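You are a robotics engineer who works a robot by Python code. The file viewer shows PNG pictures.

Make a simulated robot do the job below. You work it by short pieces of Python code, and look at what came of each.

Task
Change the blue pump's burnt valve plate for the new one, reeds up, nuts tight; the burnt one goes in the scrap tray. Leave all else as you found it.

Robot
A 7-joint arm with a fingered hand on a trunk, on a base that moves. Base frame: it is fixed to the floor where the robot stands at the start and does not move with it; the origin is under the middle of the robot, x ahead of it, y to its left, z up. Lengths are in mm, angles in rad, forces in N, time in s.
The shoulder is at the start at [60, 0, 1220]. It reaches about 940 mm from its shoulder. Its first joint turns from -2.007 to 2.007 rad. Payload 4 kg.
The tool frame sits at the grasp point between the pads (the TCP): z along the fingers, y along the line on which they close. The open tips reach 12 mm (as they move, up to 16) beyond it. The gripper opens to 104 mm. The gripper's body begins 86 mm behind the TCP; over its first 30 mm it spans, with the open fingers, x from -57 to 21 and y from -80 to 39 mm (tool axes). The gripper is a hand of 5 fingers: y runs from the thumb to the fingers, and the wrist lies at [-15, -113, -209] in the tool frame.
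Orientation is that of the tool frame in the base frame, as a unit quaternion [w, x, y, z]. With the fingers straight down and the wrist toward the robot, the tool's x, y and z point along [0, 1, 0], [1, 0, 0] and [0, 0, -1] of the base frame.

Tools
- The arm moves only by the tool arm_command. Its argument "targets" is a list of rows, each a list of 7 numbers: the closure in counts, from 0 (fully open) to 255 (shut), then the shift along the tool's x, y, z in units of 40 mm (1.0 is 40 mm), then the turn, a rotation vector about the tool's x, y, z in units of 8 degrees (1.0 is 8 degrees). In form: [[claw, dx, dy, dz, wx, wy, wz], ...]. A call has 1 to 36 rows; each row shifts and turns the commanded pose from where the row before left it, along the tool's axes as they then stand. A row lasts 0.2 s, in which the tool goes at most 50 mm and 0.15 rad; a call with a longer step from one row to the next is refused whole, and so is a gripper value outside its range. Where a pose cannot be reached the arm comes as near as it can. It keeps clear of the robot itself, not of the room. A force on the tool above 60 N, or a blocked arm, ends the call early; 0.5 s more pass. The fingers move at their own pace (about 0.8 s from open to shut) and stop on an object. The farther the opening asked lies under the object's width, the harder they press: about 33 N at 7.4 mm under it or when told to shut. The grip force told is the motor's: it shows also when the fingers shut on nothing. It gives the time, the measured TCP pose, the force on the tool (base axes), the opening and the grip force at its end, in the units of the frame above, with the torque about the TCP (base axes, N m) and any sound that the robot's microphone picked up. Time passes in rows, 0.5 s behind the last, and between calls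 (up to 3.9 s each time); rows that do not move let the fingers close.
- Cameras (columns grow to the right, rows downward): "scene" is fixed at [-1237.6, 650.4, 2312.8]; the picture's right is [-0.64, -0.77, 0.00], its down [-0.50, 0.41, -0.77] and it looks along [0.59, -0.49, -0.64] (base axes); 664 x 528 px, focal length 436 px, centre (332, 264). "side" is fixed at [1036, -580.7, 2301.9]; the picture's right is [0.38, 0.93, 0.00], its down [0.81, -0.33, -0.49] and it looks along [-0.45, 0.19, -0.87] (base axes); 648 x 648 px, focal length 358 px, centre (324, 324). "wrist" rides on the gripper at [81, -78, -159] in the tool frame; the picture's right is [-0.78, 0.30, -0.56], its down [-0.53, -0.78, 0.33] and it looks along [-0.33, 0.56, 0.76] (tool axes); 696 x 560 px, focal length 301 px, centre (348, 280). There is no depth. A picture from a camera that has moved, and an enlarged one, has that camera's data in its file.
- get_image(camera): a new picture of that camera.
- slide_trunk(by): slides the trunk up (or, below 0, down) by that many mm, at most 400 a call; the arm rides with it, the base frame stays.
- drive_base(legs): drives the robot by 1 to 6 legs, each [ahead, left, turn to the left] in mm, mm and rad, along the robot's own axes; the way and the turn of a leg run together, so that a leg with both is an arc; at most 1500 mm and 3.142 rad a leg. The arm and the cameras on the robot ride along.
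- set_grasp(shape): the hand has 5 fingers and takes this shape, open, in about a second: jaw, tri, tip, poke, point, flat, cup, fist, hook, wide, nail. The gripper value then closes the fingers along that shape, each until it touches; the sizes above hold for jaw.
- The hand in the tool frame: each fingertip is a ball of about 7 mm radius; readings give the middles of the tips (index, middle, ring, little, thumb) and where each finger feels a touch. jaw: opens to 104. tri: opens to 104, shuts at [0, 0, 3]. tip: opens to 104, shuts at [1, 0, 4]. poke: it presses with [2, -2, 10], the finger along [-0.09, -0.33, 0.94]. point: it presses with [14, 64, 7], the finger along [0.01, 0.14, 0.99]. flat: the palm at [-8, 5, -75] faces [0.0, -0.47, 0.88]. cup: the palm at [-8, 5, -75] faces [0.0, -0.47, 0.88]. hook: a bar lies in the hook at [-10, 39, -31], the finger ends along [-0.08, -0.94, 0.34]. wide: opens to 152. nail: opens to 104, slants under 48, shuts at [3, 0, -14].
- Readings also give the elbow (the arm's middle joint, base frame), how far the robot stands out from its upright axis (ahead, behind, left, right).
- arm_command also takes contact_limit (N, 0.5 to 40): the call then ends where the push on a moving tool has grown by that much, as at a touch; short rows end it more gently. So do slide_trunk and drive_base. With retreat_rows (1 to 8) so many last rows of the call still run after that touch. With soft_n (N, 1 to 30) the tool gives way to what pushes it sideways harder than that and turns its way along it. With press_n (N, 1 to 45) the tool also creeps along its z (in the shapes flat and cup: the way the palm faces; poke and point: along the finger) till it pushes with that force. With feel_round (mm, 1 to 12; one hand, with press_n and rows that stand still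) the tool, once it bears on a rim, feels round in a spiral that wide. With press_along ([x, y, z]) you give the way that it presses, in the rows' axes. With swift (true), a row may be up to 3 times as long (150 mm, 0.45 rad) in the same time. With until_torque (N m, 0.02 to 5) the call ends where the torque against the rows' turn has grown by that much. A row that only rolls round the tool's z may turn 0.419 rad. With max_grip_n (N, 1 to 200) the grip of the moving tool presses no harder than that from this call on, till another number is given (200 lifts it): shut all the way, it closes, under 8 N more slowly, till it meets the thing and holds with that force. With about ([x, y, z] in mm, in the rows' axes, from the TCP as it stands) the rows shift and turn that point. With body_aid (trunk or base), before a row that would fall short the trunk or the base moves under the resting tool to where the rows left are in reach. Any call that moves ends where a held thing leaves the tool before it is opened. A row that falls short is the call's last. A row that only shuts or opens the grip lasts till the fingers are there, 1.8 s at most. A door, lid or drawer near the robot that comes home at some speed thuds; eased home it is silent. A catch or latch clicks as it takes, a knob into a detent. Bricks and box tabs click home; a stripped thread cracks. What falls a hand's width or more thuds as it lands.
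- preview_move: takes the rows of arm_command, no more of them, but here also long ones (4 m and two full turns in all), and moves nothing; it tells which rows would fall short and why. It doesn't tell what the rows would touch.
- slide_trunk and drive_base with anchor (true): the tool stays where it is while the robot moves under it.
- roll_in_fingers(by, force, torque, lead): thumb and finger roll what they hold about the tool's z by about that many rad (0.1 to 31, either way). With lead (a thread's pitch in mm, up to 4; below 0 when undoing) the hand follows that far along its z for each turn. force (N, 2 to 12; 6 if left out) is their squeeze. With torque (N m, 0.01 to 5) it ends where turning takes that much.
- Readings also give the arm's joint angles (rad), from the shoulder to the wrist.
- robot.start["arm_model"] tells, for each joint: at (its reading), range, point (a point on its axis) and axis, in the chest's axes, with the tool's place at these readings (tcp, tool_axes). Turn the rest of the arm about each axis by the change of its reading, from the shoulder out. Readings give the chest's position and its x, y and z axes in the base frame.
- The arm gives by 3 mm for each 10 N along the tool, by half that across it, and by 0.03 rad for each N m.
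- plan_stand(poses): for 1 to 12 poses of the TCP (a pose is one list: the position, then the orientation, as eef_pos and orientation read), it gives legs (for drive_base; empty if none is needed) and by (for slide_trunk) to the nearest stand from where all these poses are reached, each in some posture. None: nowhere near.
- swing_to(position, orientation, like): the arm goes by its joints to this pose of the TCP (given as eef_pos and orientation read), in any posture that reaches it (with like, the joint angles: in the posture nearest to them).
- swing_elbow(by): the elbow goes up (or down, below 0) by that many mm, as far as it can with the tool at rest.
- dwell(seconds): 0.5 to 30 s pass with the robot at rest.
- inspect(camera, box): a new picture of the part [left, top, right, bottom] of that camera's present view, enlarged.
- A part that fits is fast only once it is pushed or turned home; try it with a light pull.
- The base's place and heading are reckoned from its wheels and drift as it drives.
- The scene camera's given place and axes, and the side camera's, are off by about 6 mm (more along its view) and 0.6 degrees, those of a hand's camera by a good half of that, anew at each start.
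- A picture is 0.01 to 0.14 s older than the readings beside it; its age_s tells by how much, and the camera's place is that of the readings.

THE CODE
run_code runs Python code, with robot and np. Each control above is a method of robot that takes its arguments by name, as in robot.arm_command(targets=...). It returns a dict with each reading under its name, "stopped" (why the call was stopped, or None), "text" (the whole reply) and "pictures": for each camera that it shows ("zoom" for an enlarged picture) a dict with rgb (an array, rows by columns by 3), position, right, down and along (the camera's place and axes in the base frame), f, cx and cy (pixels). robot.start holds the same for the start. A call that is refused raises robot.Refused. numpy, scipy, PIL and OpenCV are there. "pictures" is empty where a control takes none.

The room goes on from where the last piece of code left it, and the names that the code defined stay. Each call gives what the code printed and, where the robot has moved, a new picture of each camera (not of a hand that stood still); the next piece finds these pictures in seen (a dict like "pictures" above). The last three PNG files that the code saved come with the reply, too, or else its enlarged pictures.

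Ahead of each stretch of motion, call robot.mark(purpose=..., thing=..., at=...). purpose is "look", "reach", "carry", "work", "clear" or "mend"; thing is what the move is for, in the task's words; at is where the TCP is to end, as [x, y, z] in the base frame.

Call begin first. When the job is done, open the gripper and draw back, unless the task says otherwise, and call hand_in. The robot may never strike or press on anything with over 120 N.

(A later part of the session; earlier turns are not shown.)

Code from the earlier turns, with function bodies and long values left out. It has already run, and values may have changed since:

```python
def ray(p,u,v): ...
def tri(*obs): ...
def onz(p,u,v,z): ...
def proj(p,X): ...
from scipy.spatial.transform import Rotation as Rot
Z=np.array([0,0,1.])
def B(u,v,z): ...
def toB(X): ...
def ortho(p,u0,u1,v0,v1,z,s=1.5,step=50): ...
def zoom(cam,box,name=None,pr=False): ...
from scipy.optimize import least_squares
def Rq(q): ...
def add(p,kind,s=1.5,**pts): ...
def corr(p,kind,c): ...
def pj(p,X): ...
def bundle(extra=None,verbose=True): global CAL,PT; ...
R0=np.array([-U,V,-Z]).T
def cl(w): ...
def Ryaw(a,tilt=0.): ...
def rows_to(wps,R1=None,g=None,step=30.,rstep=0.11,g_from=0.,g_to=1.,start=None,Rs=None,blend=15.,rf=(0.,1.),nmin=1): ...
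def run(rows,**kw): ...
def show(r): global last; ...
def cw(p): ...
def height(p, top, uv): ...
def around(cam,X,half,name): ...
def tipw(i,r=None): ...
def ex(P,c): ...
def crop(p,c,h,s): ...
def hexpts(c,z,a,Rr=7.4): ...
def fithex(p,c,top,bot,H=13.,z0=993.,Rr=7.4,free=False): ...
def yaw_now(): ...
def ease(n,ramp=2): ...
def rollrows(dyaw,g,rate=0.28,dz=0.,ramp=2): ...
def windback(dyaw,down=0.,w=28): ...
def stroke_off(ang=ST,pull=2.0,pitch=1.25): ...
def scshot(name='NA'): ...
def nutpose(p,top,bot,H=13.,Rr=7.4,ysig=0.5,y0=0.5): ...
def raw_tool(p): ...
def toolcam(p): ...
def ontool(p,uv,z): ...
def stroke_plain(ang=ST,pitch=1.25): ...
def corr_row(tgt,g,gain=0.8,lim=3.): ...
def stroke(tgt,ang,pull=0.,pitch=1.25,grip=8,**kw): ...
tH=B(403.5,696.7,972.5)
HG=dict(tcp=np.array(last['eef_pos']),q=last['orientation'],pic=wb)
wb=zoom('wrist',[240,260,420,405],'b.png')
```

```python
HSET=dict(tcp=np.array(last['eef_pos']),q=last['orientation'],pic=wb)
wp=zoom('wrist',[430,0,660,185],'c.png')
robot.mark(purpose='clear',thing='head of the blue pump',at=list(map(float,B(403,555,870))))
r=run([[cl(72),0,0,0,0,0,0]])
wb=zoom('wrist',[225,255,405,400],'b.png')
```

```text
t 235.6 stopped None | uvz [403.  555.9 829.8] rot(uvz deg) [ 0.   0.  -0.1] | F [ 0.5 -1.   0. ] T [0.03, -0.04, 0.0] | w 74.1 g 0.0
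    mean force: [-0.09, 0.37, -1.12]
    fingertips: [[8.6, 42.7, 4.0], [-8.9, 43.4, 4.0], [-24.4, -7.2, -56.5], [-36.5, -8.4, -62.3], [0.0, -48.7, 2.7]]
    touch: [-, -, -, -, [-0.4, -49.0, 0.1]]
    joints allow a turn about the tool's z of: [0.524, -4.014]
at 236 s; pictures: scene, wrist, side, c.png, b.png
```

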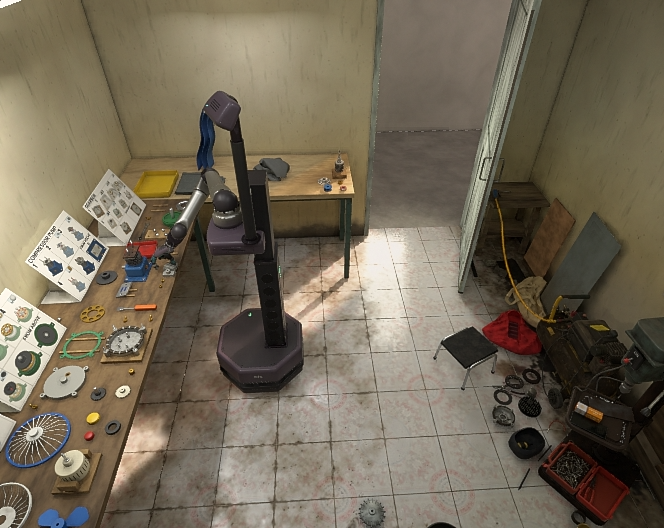

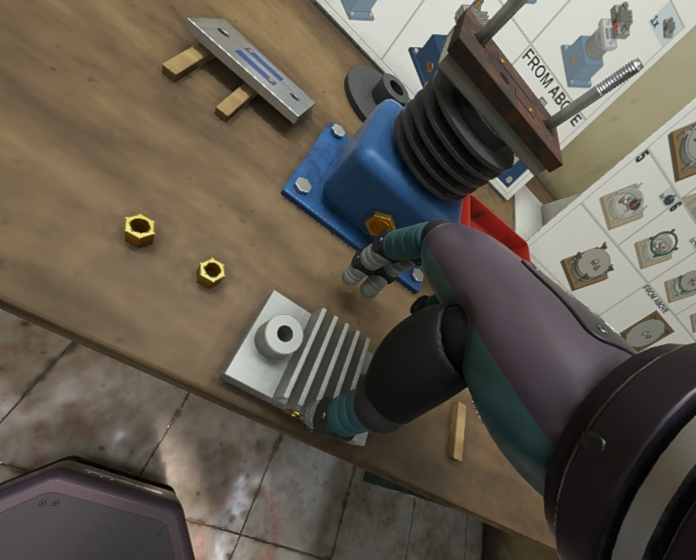

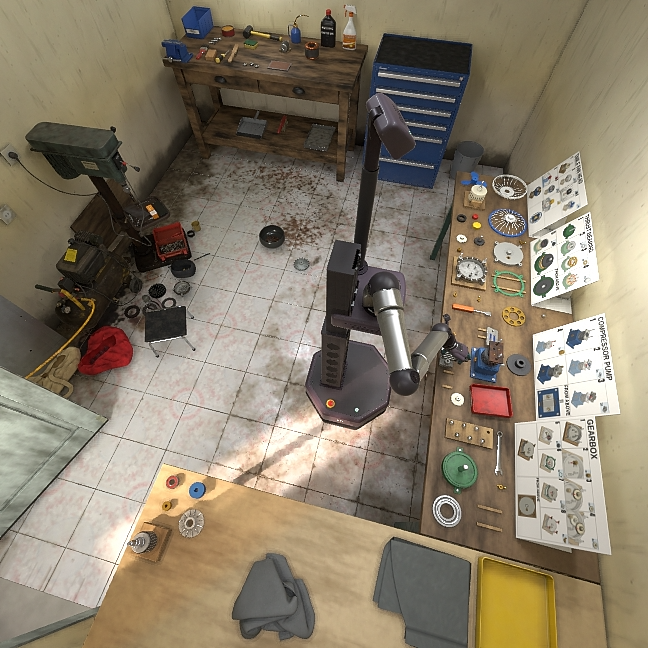

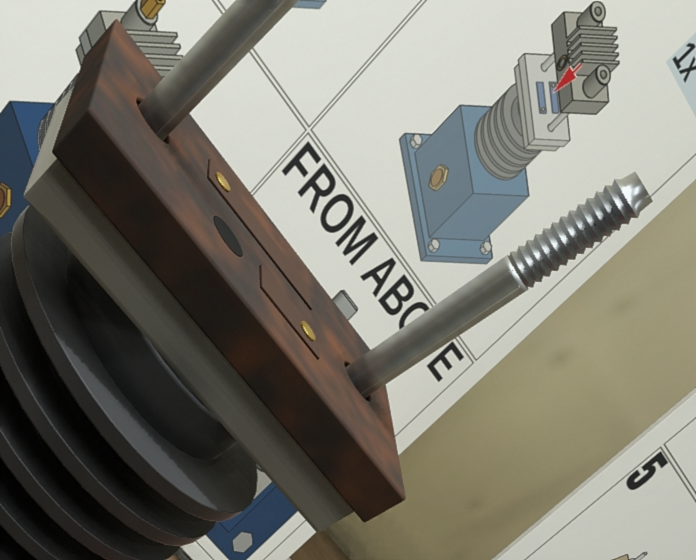

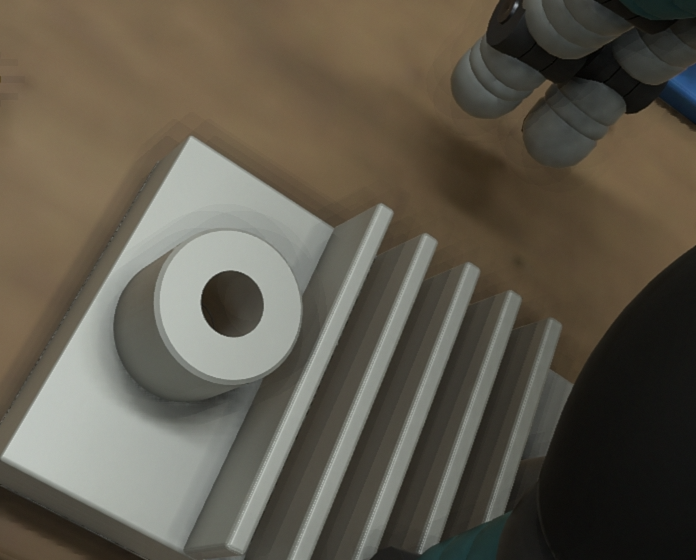

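```python
wb=zoom('wrist',[260,365,376,458],'a.png')
s2=around('scene',B(399,530,830),20,'b.png');s1=around('side',B(399,530,830),20,'c.png')
print(last['text'])
```

```text
clock: 235.6
eef_pos: [652.4, 214.0, 829.8]
orientation: [0.0, 0.309, 0.951, 0.0]
contact_force: [-0.2, -1.1, 0.0]
mean force: [-0.09, 0.37, -1.12]
ft_torque: [0.03, -0.04, 0.0]
width: 74.1
grip_force: 0.0
shape: tri
fingertips: [[8.6, 42.7, 4.0], [-8.9, 43.4, 4.0], [-24.4, -7.2, -56.5], [-36.5, -8.4, -62.3], [0.0, -48.7, 2.7]]
touch: [-, -, -, -, [-0.4, -49.0, 0.1]]
joint angles: [1.199, 1.695, 0.958, 2.196, 0.37, -0.99, -1.662]
elbow: [753.7, -172.4, 1176.1]
joints allow a turn about the tool's z of: [0.524, -4.014]
trunk travel left (down, up): [-799.0, 191.0]
robot x, y, heading: [379.1, -130.1, 0.933]
stands out: [508.0, 276.0, 276.0, 398.0]
chest position: [382.1, -129.9, 1219.5]
chest axes: [[0.5927, 0.8054, -0.001], [-0.8054, 0.5927, 0.0003], [0.0009, 0.0006, 1.0]]
at 236 s; pictures: a.png, b.png, c.png
```

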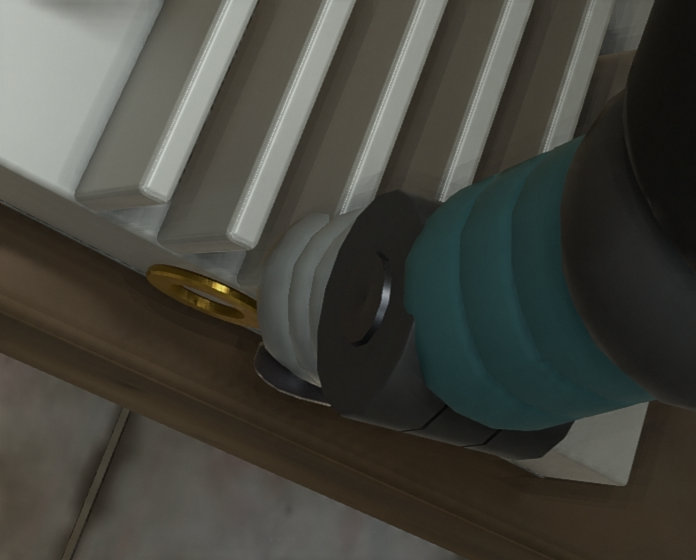

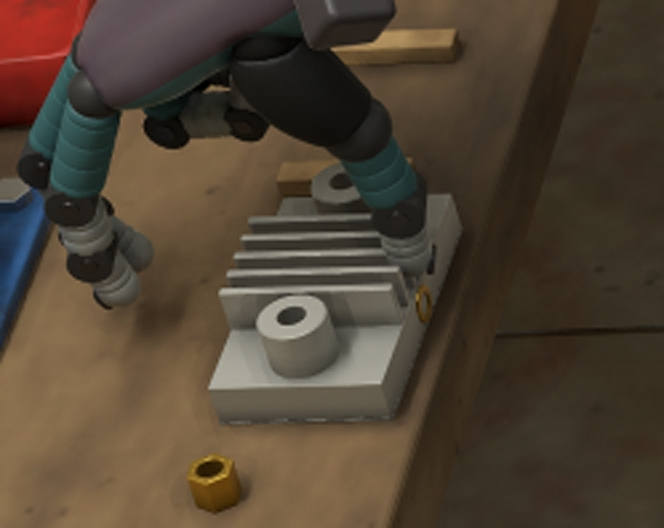

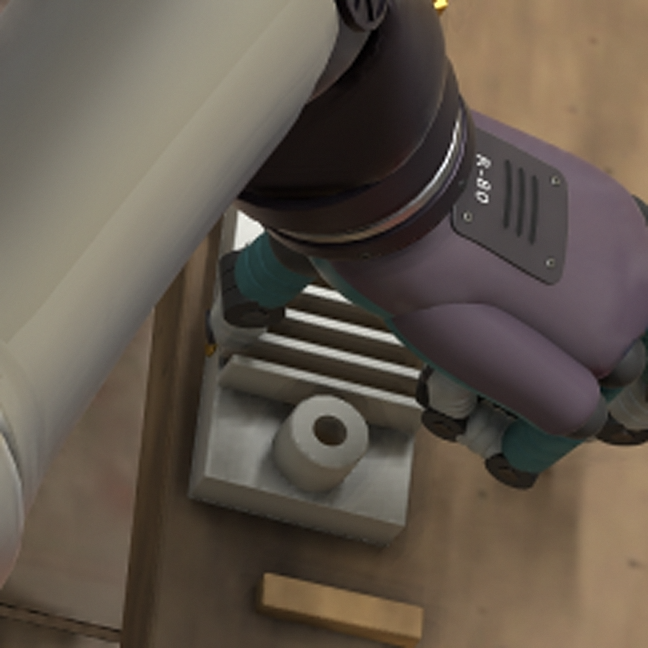

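```python
def fitbody(p,model,obs,x0,prior=None,cam=None):
    """model: dict name->xyz in body frame (axes like the tool's); obs: name->uv. pose in tool frame"""
    q=cam or toolcam(p)
    def res(x):
        Rm=Rot.from_rotvec(x[3:]).as_matrix();r=[]
        for k,uv in obs.items(): r+=list((pj(q,x[:3]+Rm@np.array(model[k],float))-uv)/1.2)
        if prior is not None: r+=list((x-x0)/np.array(prior))
        return r
    s=least_squares(res,np.array(x0,float));sd=np.sqrt(np.diag(np.linalg.inv(s.jac.T@s.jac)))
    print('pos',s.x[:3].round(2),'rot deg',np.degrees(s.x[3:]).round(2),'sd',sd[:3].round(1),np.degrees(sd[3:]).round(1),'cost',round(s.cost,1));return s.x
# head: origin at the middle of its top face; x toward -u, y toward +v, z down
HM=dict(Ab=(47.5,27.5,0),Af=(47.5,-27.5,0),hA=(34,0,-18),f1b=(18,27.5,-15),f1f=(18,-27.5,-15),f5b=(-18,27.5,-15),f2f=(9,-27.5,-15))
x0=[4.5,0,11,0,0,0]
xs=fitbody(HG['pic'],HM,dict(Ab=(179,15),Af=(15,307),hA=(227,163),f1b=(364,79),f1f=(237,386),f5b=(526,189),f2f=(290,413)),x0)
x1=fitbody(HSET['pic'],HM,dict(Ab=(169,30),Af=(6,324),hA=(218,178),f1b=(356,92),f1f=(229,404),f5b=(519,202),f2f=(279,432)),x0)
wh=zoom('wrist',[210,280,390,425],'a.png')
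```

```text
pos [ 4.2  -1.46  9.84] rot deg [-0.36 -0.21  0.03] sd [0.2 0.3 0.5] [0.4 0.4 0.2] cost 4.8
pos [ 4.15 -3.97 10.83] rot deg [-0.19 -0.21 -0.05] sd [0.2 0.3 0.5] [0.4 0.4 0.2] cost 3.2
at 236 s; pictures: a.png
```

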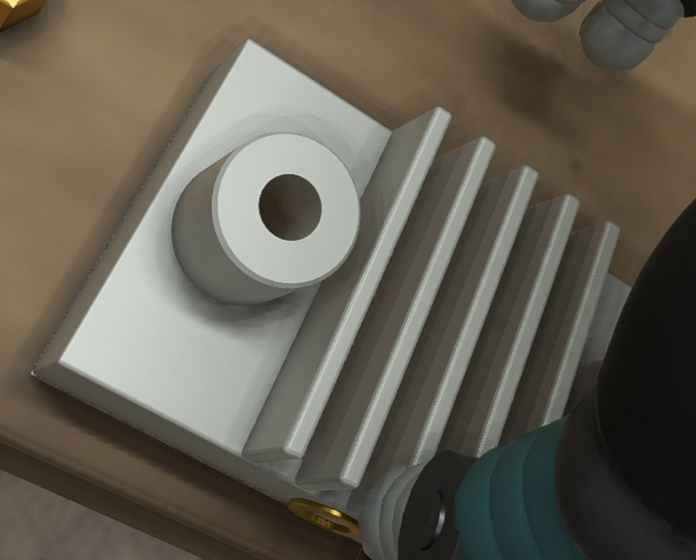

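```python
x2=fitbody(wh,HM,dict(Ab=(249,39),Af=(59,361),hA=(290,207),f1b=(443,109),f1f=(293,452),f5b=(610,222),f2f=(348,482)),[4.5,-22,11,0,0,0])
print('thumb inside fin end by', -48.7-(x2[1]-27.5),' before', -28.6-(x1[1]-27.5))
```

```text
pos [  3.4  -22.04  11.55] rot deg [0.21 0.44 1.42] sd [0.2 0.2 0.4] [0.4 0.4 0.2] cost 4.4
thumb inside fin end by 0.8384231197638954  before 2.8691850644312
at 236 s; pictures: none, as the robot has not moved
```

```python
robot.mark(purpose='mend',thing='head of the blue pump, caught on the thumb',at=list(map(float,B(403,696.7,1024))))
r=run([[255,0,0,0,0,0,0]],max_grip_n=7)
wb=zoom('wrist',[225,255,405,400],'a.png')
```

```text
t 237.9 stopped None | uvz [403.2 556.1 830.1] rot(uvz deg) [-0.14  0.07 -0.1 ] | F [0.4 0.6 0.3] T [-0.02, -0.01, -0.01] | w 40.4 g 7.3
    mean force: [0.03, -0.1, -0.82]
    fingertips: [[8.3, 25.2, 3.8], [-8.6, 26.0, 4.3], [-23.8, -7.8, -61.4], [-36.1, -7.6, -67.5], [0.8, -32.2, 3.1]]
    touch: [[6.9, 20.7, 3.2], [-6.8, 21.3, 4.7], -, -, [-1.1, -34.4, 2.9]]
    joints allow a turn about the tool's z of: [0.524, -4.014]
at 238 s; pictures: scene, wrist, side, a.png
```

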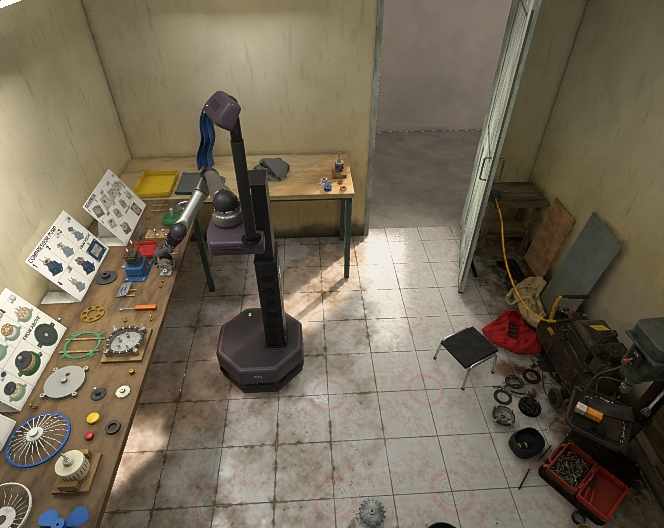

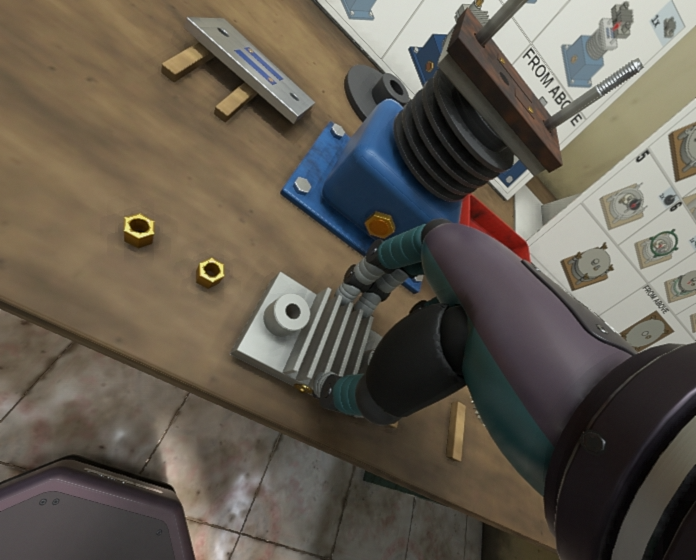

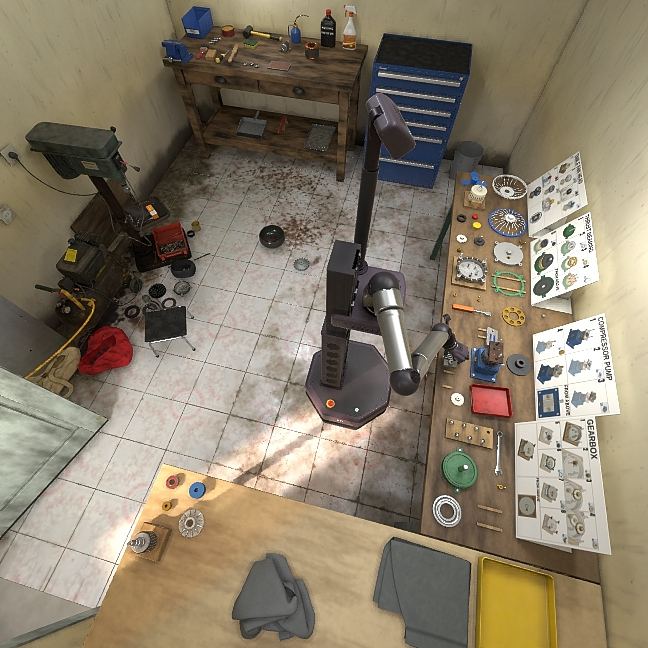

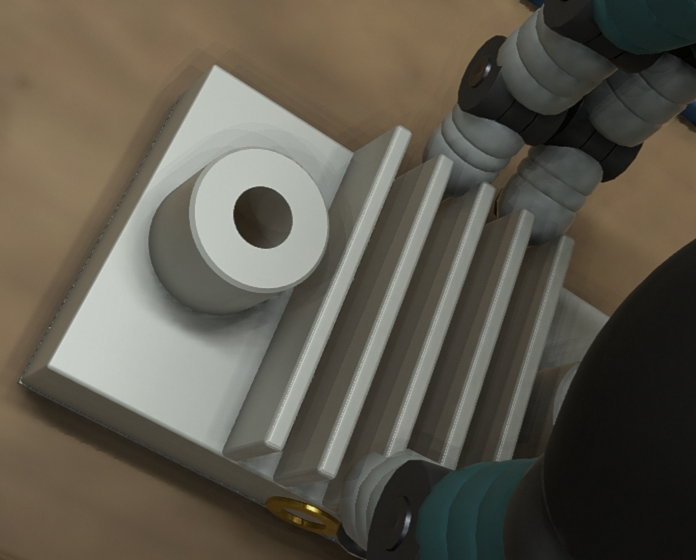

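```python
x2=fitbody(wb,HM,dict(Ab=(215,65),Af=(49,367),hA=(263,217),f1b=(403,128),f1f=(272,446),f5b=(567,238),f2f=(327,474)),[4.5,-8,11,0,0,0])
SM=B(399.35,696.7,0)
def tcp_for(x,zbody,centre=SM):
    Rt=R0@Rot.from_rotvec(x[3:]).as_matrix().T
    return centre+Z*zbody-Rt@x[:3],Rt
t,Rt=tcp_for(x2,1012.);print(toB(t))
r=run(rows_to([B(403,560,1035),t+Z*8,t],Rt,step=28,blend=60),max_grip_n=9)
wb=zoom('wrist',[225,255,405,400],'a.png');wc=zoom('wrist',[135,285,325,438],'b.png')
s2=around('scene',B(385,697,990),20,'c.png')
```

```text
pos [ 4.49 -7.38 11.57] rot deg [-0.01 -0.01 -0.21] sd [0.2 0.3 0.5] [0.4 0.4 0.2] cost 2.0
[ 403.9  704.1 1023.6]
t 241.7 stopped None | uvz [ 403.   702.5 1022.8] rot(uvz deg) [-0.11 -0.04  0.15] | F [ 0.5 -0.3 -2.5] T [0.04, -0.02, 0.0] | w 38.2 g 9.4
    fingertips: [[9.4, 22.1, 3.9], [-8.6, 26.0, 4.3], [-24.4, -5.3, -64.7], [-37.0, -5.4, -70.3], [0.1, -30.3, 3.3]]
    touch: [[8.4, 22.1, 6.7], [-8.6, 22.2, 3.4], -, -, [-2.5, -32.4, 3.9]]
    joints allow a turn about the tool's z of: [5.934, -0.524]
at 242 s; pictures: scene, wrist, side, a.png, b.png, c.png
```

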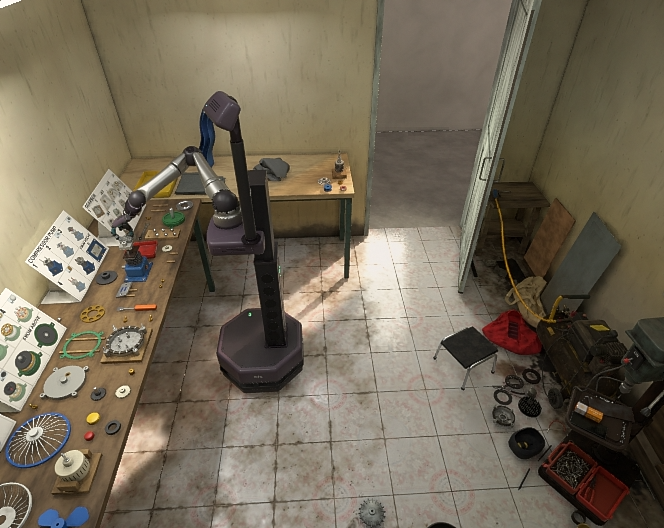

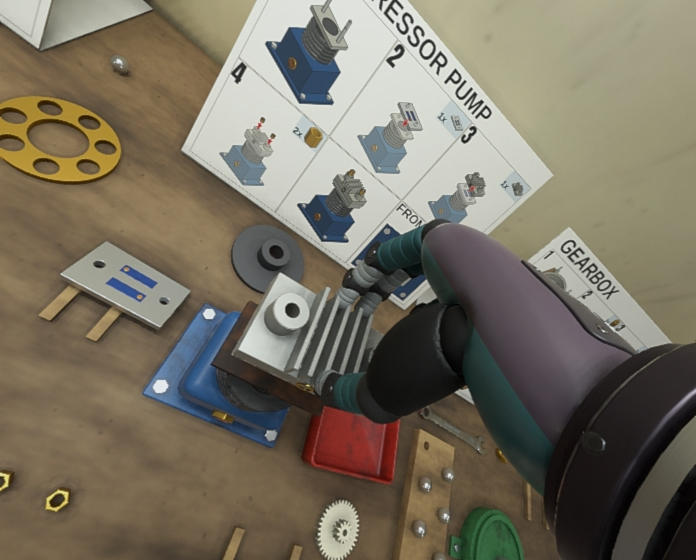

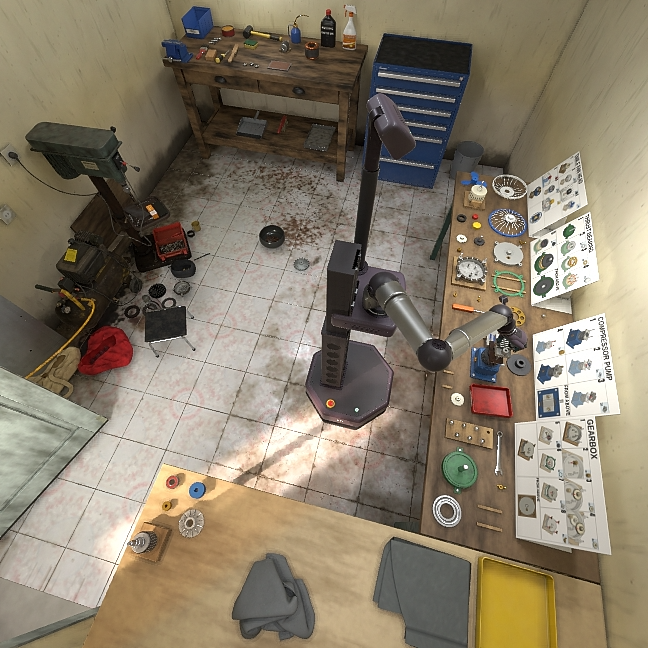

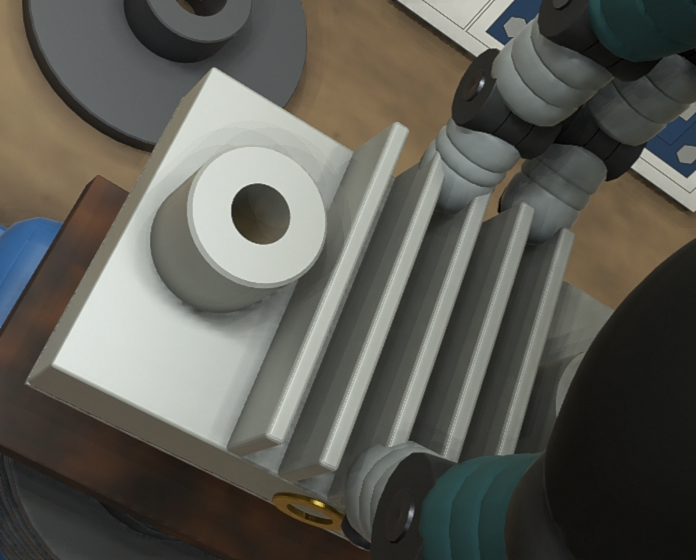

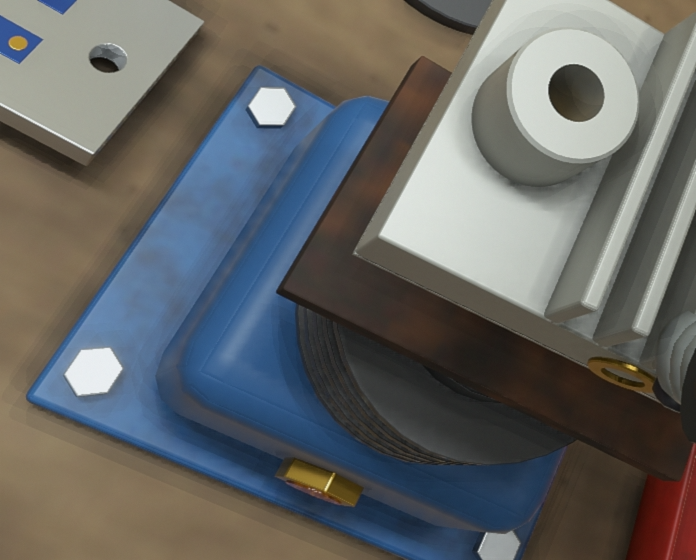

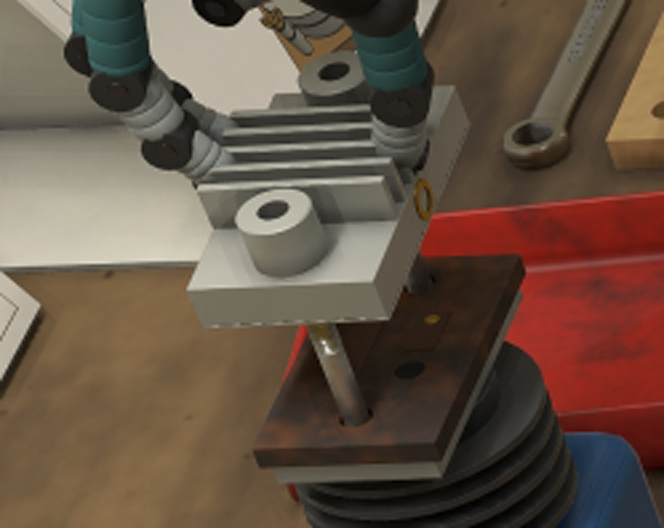

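```python
x3=fitbody(wb,HM,dict(Ab=(213,68),Af=(51,366),hA=(261,213),f1b=(401,123),f1f=(273,439),f5b=(566,231),f2f=(329,467)),[4.5,-8,11,0,0,0])
# pump frame: origin between the studs at z=960.3, axes like R0
def P2(X): return R0.T@(np.array(X)-(SM+Z*960.3))
PM={k:P2(PT[k]) for k in ('bAb','bAf','bBf','bBb','PhR','PRb','PRf','PLf','PLb','PhL','rv2')}
def pump_prior():
    Rm=Rq(last['orientation']);return np.concatenate([Rm.T@(SM+Z*960.3-last['eef_pos']),Rot.from_matrix(Rm.T@R0).as_rotvec()])
xp0=pump_prior();print(xp0[:3].round(1),np.degrees(xp0[3:]).round(2))
xp=fitbody(wc,PM,dict(bAb=(271,106),bAf=(94,371),bBf=(499,548),PhR=(108,57),PRb=(204,21),PRf=(93,151),rv2=(18,43)),xp0,prior=[0.8,0.8,0.8,0.003,0.003,0.003])
def T(x): 
    M=np.eye(4);M[:3,:3]=Rot.from_rotvec(x[3:]).as_matrix();M[:3,3]=x[:3];return M
def report(xb,xp,zb):
    rel=np.linalg.inv(T(xp))@T(xb)
    print('body in pump frame: rot',np.degrees(Rot.from_matrix(rel[:3,:3]).as_rotvec()).round(2),'holes',[(rel@[s*34,0,zb,1])[:3].round(1) for s in(1,-1)])
report(x3,xp,15);report(x3,xp0,15)
q=corr(s2,'scene',CAL)
print('scene check: head corners',toB(onz(q,191,291,1011.5)),toB(onz(q,373,284,1011.5)),toB(onz(q,455,86,1011.5)),' plate',toB(onz(q,253,451,945)),toB(onz(q,435,443,945)),toB(onz(q,520,256,945)))
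```

```text
pos [ 4.22 -6.45 11.83] rot deg [ 0.75 -1.73 -0.53] sd [0.2 0.3 0.5] [0.4 0.4 0.2] cost 7.0
[ 3.8 -5.6 62.5] [-0.11  0.04  0.15]
pos [ 3.73 -6.35 62.44] rot deg [-0.    0.02  0.06] sd [0.4 0.4 0.5] [0.1 0.1 0.1] cost 2.8
body in pump frame: rot [ 0.75 -1.75 -0.59] holes [array([ 34. ,  -0.6, -34.6]), array([-33.9,   0.1, -36.7])]
body in pump frame: rot [ 0.85 -1.77 -0.69] holes [array([ 34. ,  -1.3, -34.6]), array([-34. ,  -0.5, -36.7])]
scene check: head corners [ 345.3  721.3 1011.5] [ 345.3  667.3 1011.5] [ 447.1  670.6 1011.5]  plate [350.3 724.4 945. ] [350.5 669.3 945. ] [445.7 668.5 945. ]
at 242 s; pictures: none, as the robot has not moved
```

```python
def align_rows(xb,xp,zrel,g=255,step=4.,rstep=0.03,off=(0,0)):
    """rows that bring the body's origin to pump-frame height zrel (z down), level and centred"""
    Tt=np.eye(4);Tt[:3,3]=[off[0],off[1],zrel]
    D=T(xp)@Tt@np.linalg.inv(T(xb))   # new tool pose in the present tool frame
    print('shift',D[:3,3].round(2),'turn',np.degrees(Rot.from_matrix(D[:3,:3]).as_rotvec()).round(2))
    return rows_to([D[:3,3]],D[:3,:3],g=g,start=np.zeros(3),Rs=np.eye(3),step=step,rstep=rstep,nmin=2)
def down_rows(dist,step,dirn=None,g=255):
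    n=int(np.ceil(dist/step));d=np.array([0,0,1.]) if dirn is None else np.array(dirn)
    return [[float(g)]+list(map(float,d*dist/n/40))+[0,0,0]]*n
dz=Rot.from_rotvec(x3[3:]).as_matrix()[:,2]
robot.mark(purpose='mend',thing='head of the blue pump, caught on the thumb',at=list(map(float,B(403,703,972))))
rows=align_rows(x3,xp,-48.5)+down_rows(8,2,dz)+down_rows(44,4.4,dz)
r=run(rows,contact_limit=4)
wb=zoom('wrist',[225,255,405,400],'a.png');s2=around('scene',B(385,697,980),20,'c.png')
```

```text
shift [-0.93 -0.1   2.17] turn [-0.75  1.75  0.59]
t 245.6 stopped stopped in row 16: the force on the tool changed by as much as was asked; the commanded pose now lies on the row's line, as far along as the tool got | uvz [404.4 702.7 974.3] rot(uvz deg) [ 0.52  1.73 -0.57] | F [ 0.1 -1.2 -0.3] T [-0.02, 0.05, -0.06] | w 37.1 g 9.1
    fingertips: [[9.4, 22.1, 3.9], [-8.6, 26.0, 4.3], [-24.4, -5.3, -64.7], [-37.0, -5.4, -70.3], [-1.1, -30.8, 3.2]]
    touch: [[9.1, 21.7, 5.4], [-9.3, 22.2, 4.0], -, -, [-3.4, -31.8, 4.8]]
    joints allow a turn about the tool's z of: [6.109, -0.524]
    stopped in row 16: the force on the tool changed by as much as was asked; the commanded pose now lies on the row's line, as far along as the tool got
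at 246 s; pictures: scene, wrist, side, a.png, c.png
```

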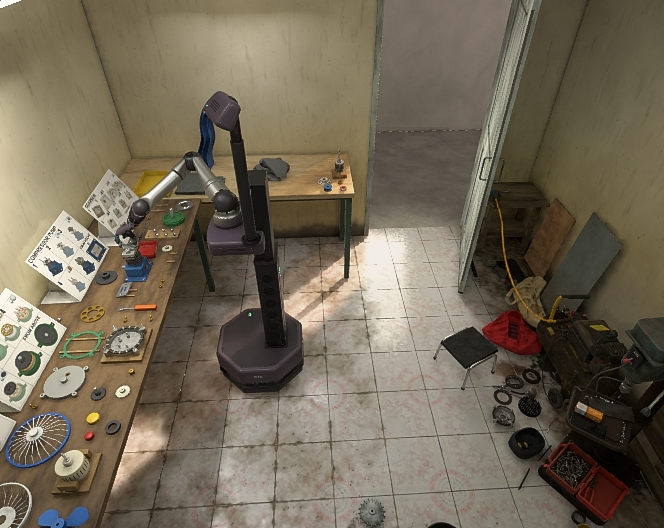

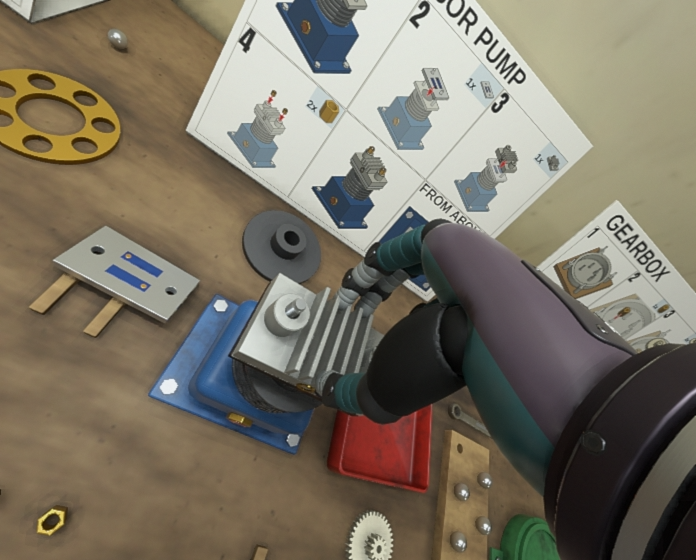

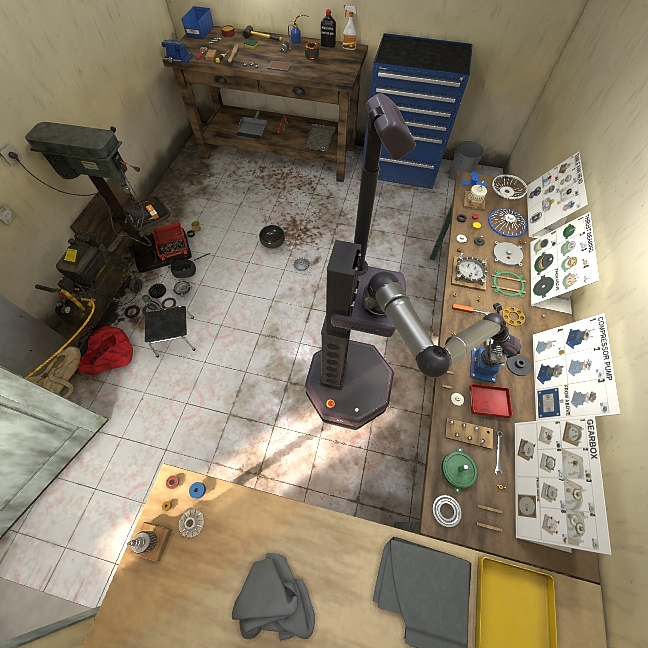

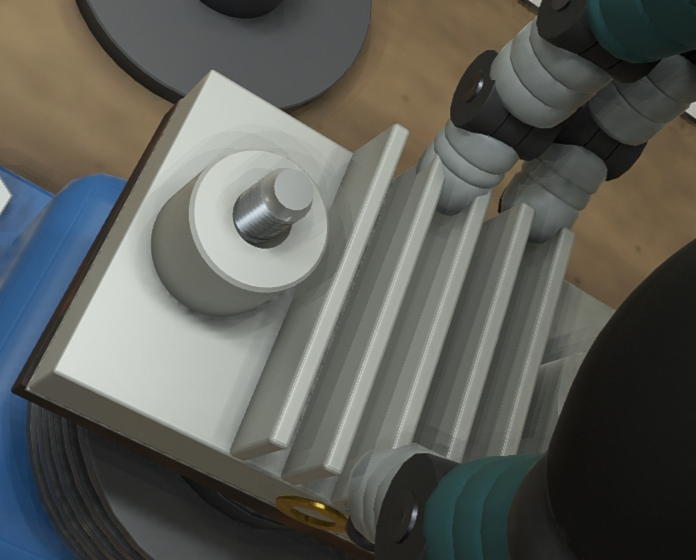

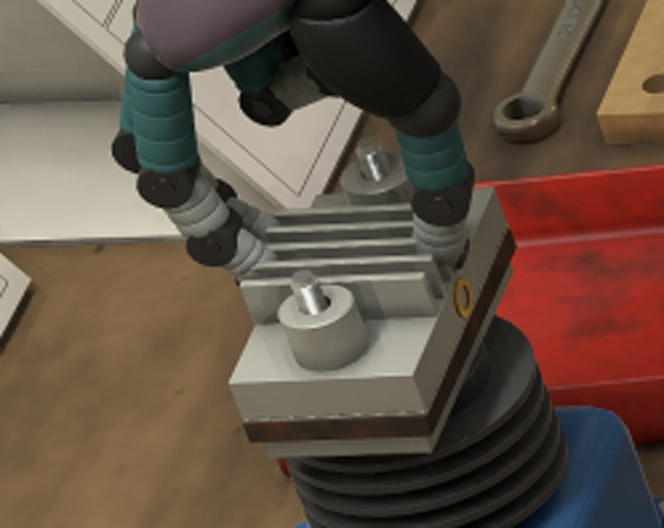

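```python
r=run([[cl(60),0,-2/40,0,0,0,0],[cl(74),0,-3/40,0,0,0,0],[cl(74),0,0,0,0,0,0],[cl(74),0,0,0,0,0,0]])
wb=zoom('wrist',[225,255,425,416],'a.png');s2=around('scene',B(399,697,980),20,'c.png')
```

```text
t 246.9 stopped None | uvz [404.  698.  973.4] rot(uvz deg) [ 0.67  1.66 -0.57] | F [ 0.2 -0.2  1. ] T [0.0, 0.0, 0.02] | w 74.6 g 0.1
    mean force: [1.23, 1.45, -0.55]
    fingertips: [[9.7, 44.4, 4.1], [-8.5, 44.3, 4.1], [-25.3, -6.8, -58.0], [-35.5, -7.8, -64.6], [0.4, -48.3, 2.7]]
    joints allow a turn about the tool's z of: [6.109, -0.524]
at 247 s; pictures: scene, wrist, side, a.png, c.png
```

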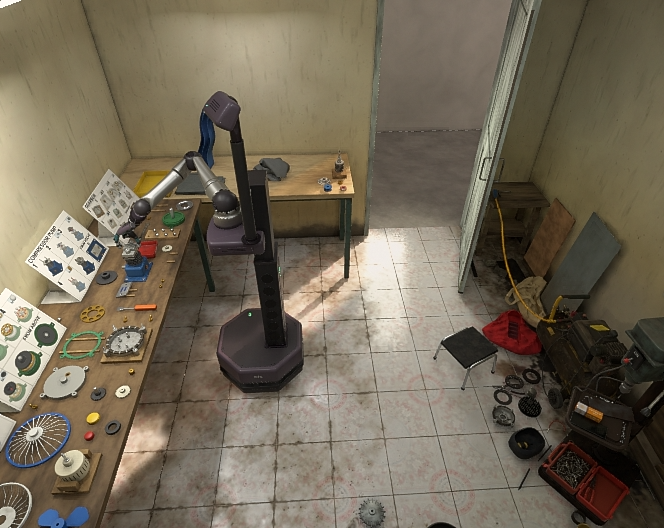

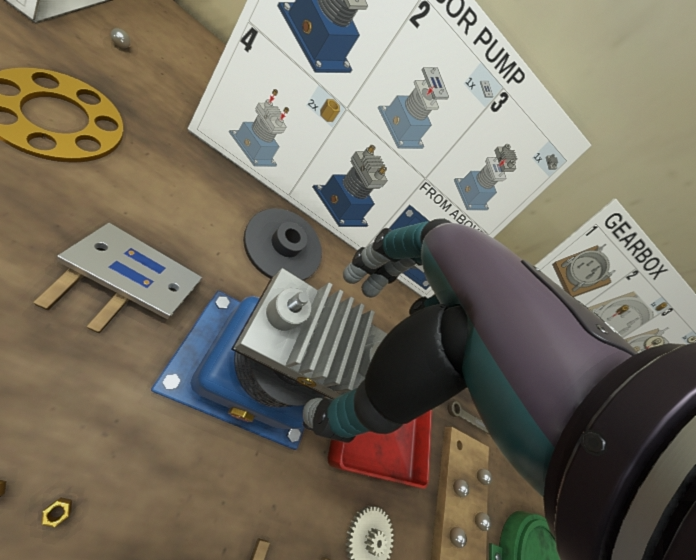

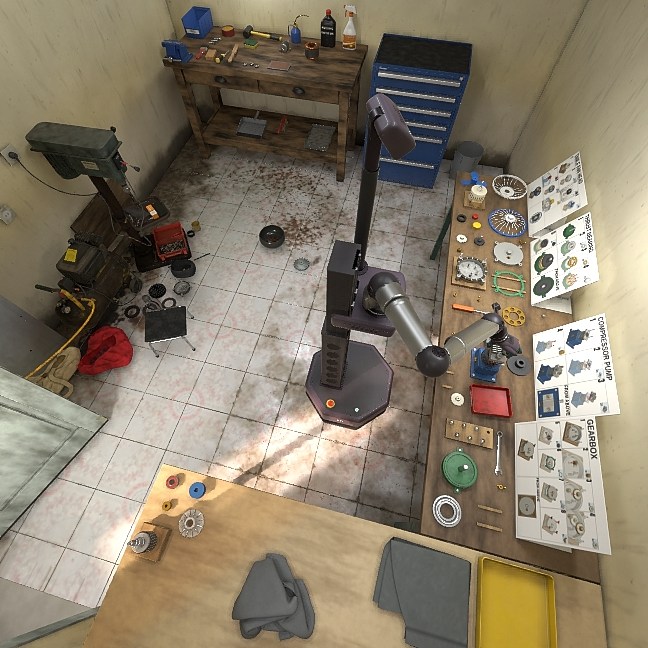

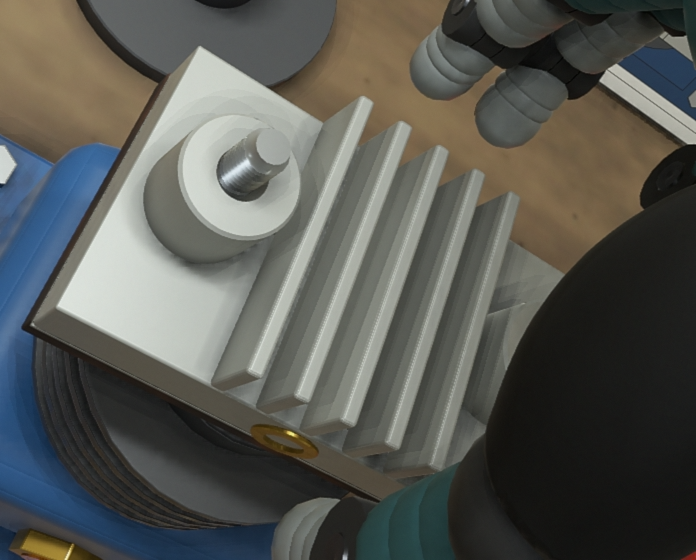

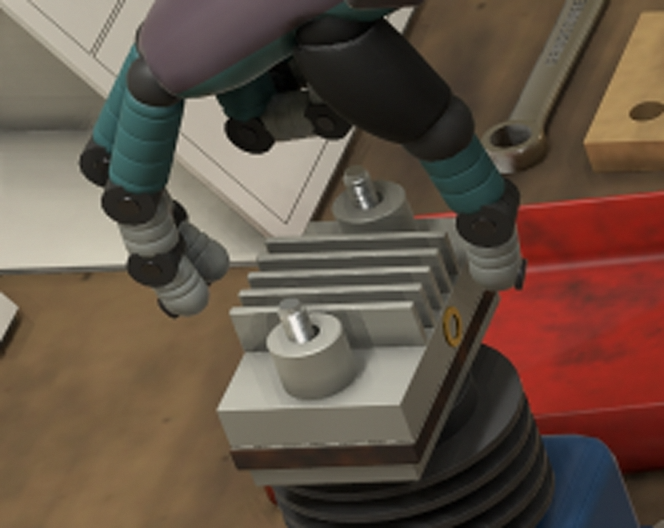

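```python
RH=Ryaw(0,np.radians(-2));tH=B(399.2,697.0,957.8)
robot.mark(purpose='reach',thing='head of the blue pump',at=list(map(float,tH)))
r=run(rows_to([tH],RH,g=cl(68),step=7)+[[cl(66),0,0,0,0,0,0],[255,0,0,0,0,0,0],[255,0,0,0,0,0,0]],max_grip_n=12)
wb=zoom('wrist',[225,245,425,406],'a.png');s2=around('scene',B(399,697,970),20,'c.png')
```

```text
t 250.1 stopped None | uvz [400.6 697.7 958.8] rot(uvz deg) [ 2.21  0.23 -0.1 ] | F [ 0.2  1.8 -0.1] T [-0.03, 0.0, -0.02] | w 49.4 g 11.7
    mean force: [0.3, 0.68, -0.31]
    fingertips: [[8.9, 31.3, 3.7], [-8.8, 31.1, 4.6], [-24.3, -7.0, -63.4], [-35.9, -7.1, -68.4], [0.6, -35.1, 3.6]]
    touch: [[9.0, 26.0, 4.1], [-9.2, 25.8, 3.9], -, -, [-0.3, -29.8, 2.6]]
    joints allow a turn about the tool's z of: [5.585, -0.524]
at 250 s; pictures: scene, wrist, side, a.png, c.png
```

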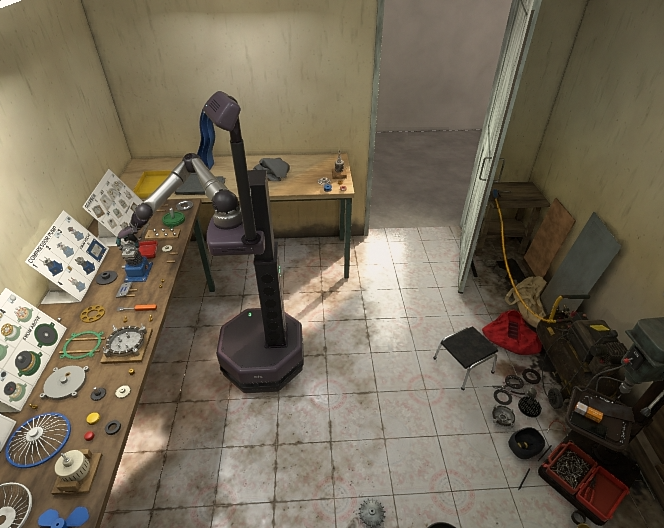

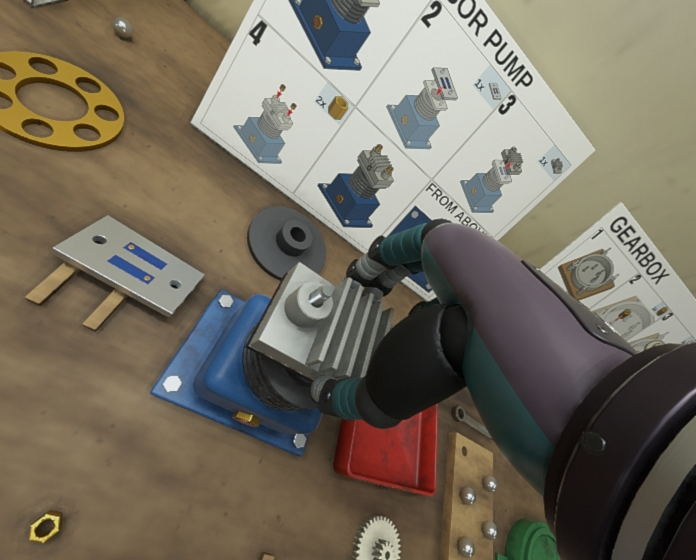

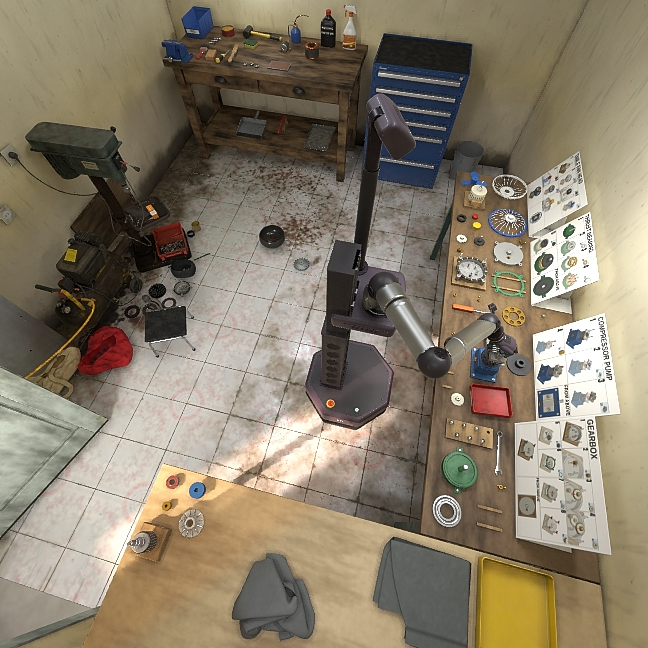

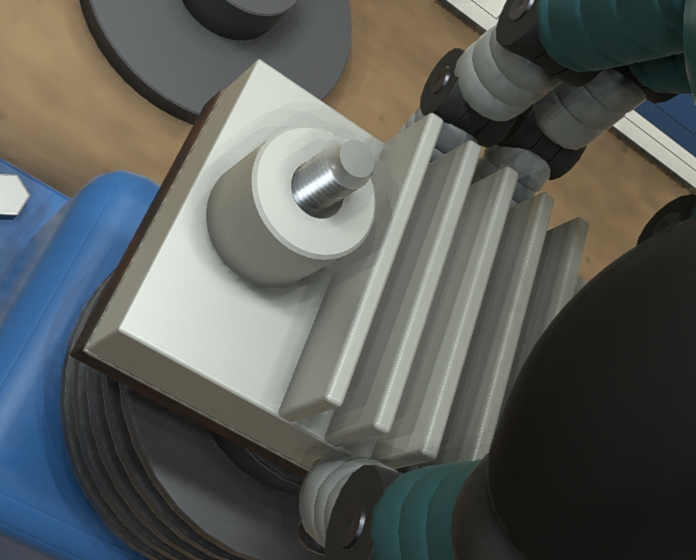

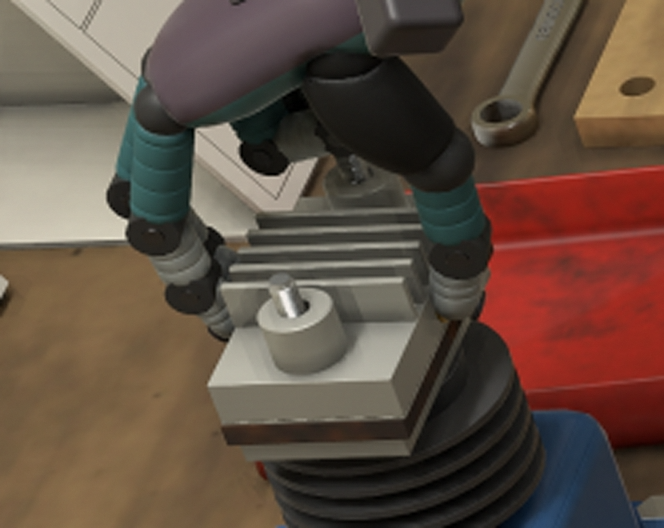

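```python
robot.mark(purpose='carry',thing='head of the blue pump, onto the bench',at=list(map(float,B(400,562,816))))
up=Rq(last['orientation']).T@Z
r=run(down_rows(5,2.5,up)+down_rows(52,5,up),contact_limit=10,max_grip_n=14)
wb=zoom('wrist',[225,245,425,406],'a.png')
if not r['stopped'] and r['width']>44 and r['contact_force'][2]<-1:
    r=run(rows_to([B(400,570,1020),B(400,560,824)],RH,step=28,blend=70))
    r=run(rows_to([B(400,560,809)],step=2.6),contact_limit=3.5)
    wb=zoom('wrist',[225,245,425,406],'b.png');s2=around('scene',B(399,560,820),20,'c.png')
```

```text
t 253.3 stopped None | uvz [ 400.6  698.6 1014.6] rot(uvz deg) [ 2.21  0.23 -0.1 ] | F [-0.3 -0.1 -2.1] T [0.0, -0.03, -0.02] | w 49.1 g 13.9
    fingertips: [[8.9, 31.3, 3.7], [-7.9, 30.2, 4.1], [-25.2, -4.9, -64.9], [-36.8, -5.6, -71.8], [0.6, -35.1, 3.6]]
    touch: [[8.6, 26.4, 4.3], [-8.2, 25.7, 3.8], -, -, [-0.5, -29.2, 2.9]]
    joints allow a turn about the tool's z of: [5.934, -0.524]
t 256.5 stopped None | uvz [399.4 557.4 824.3] rot(uvz deg) [1.78 0.09 0.01] | F [ 0.1 -0.8 -3.6] T [0.03, 0.02, 0.02] | w 49.1 g 13.9
    fingertips: [[8.9, 31.3, 3.7], [-7.9, 30.2, 4.1], [-25.2, -4.9, -64.9], [-36.8, -5.6, -71.8], [0.6, -35.1, 3.6]]
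    touch: [[9.2, 25.8, 4.8], [-7.2, 26.9, 4.3], -, -, [-0.1, -29.8, 3.1]]
    joints allow a turn about the tool's z of: [0.524, -4.014]
t 258.5 stopped stopped in row 8: the force on the tool changed by as much as was asked; the commanded pose now lies on the row's line, as far along as the tool got | uvz [400.7 559.7 816.5] rot(uvz deg) [ 1.78  0.09 -0.1 ] | F [-0.1  0.  -2. ] T [0.0, 0.01, 0.01] | w 48.6 g 14.2
    fingertips: [[8.9, 31.3, 3.7], [-10.4, 29.6, 3.7], [-24.1, -3.6, -66.2], [-36.8, -5.6, -71.8], [0.9, -35.1, 2.8]]
    touch: [[8.4, 26.2, 3.8], [-9.8, 25.6, 3.4], -, -, [0.1, -29.6, 3.4]]
    joints allow a turn about the tool's z of: [0.524, -4.014]
    stopped in row 8: the force on the tool changed by as much as was asked; the commanded pose now lies on the row's line, as far along as the tool got
at 259 s; pictures: scene, wrist, side, a.png, b.png, c.png
```

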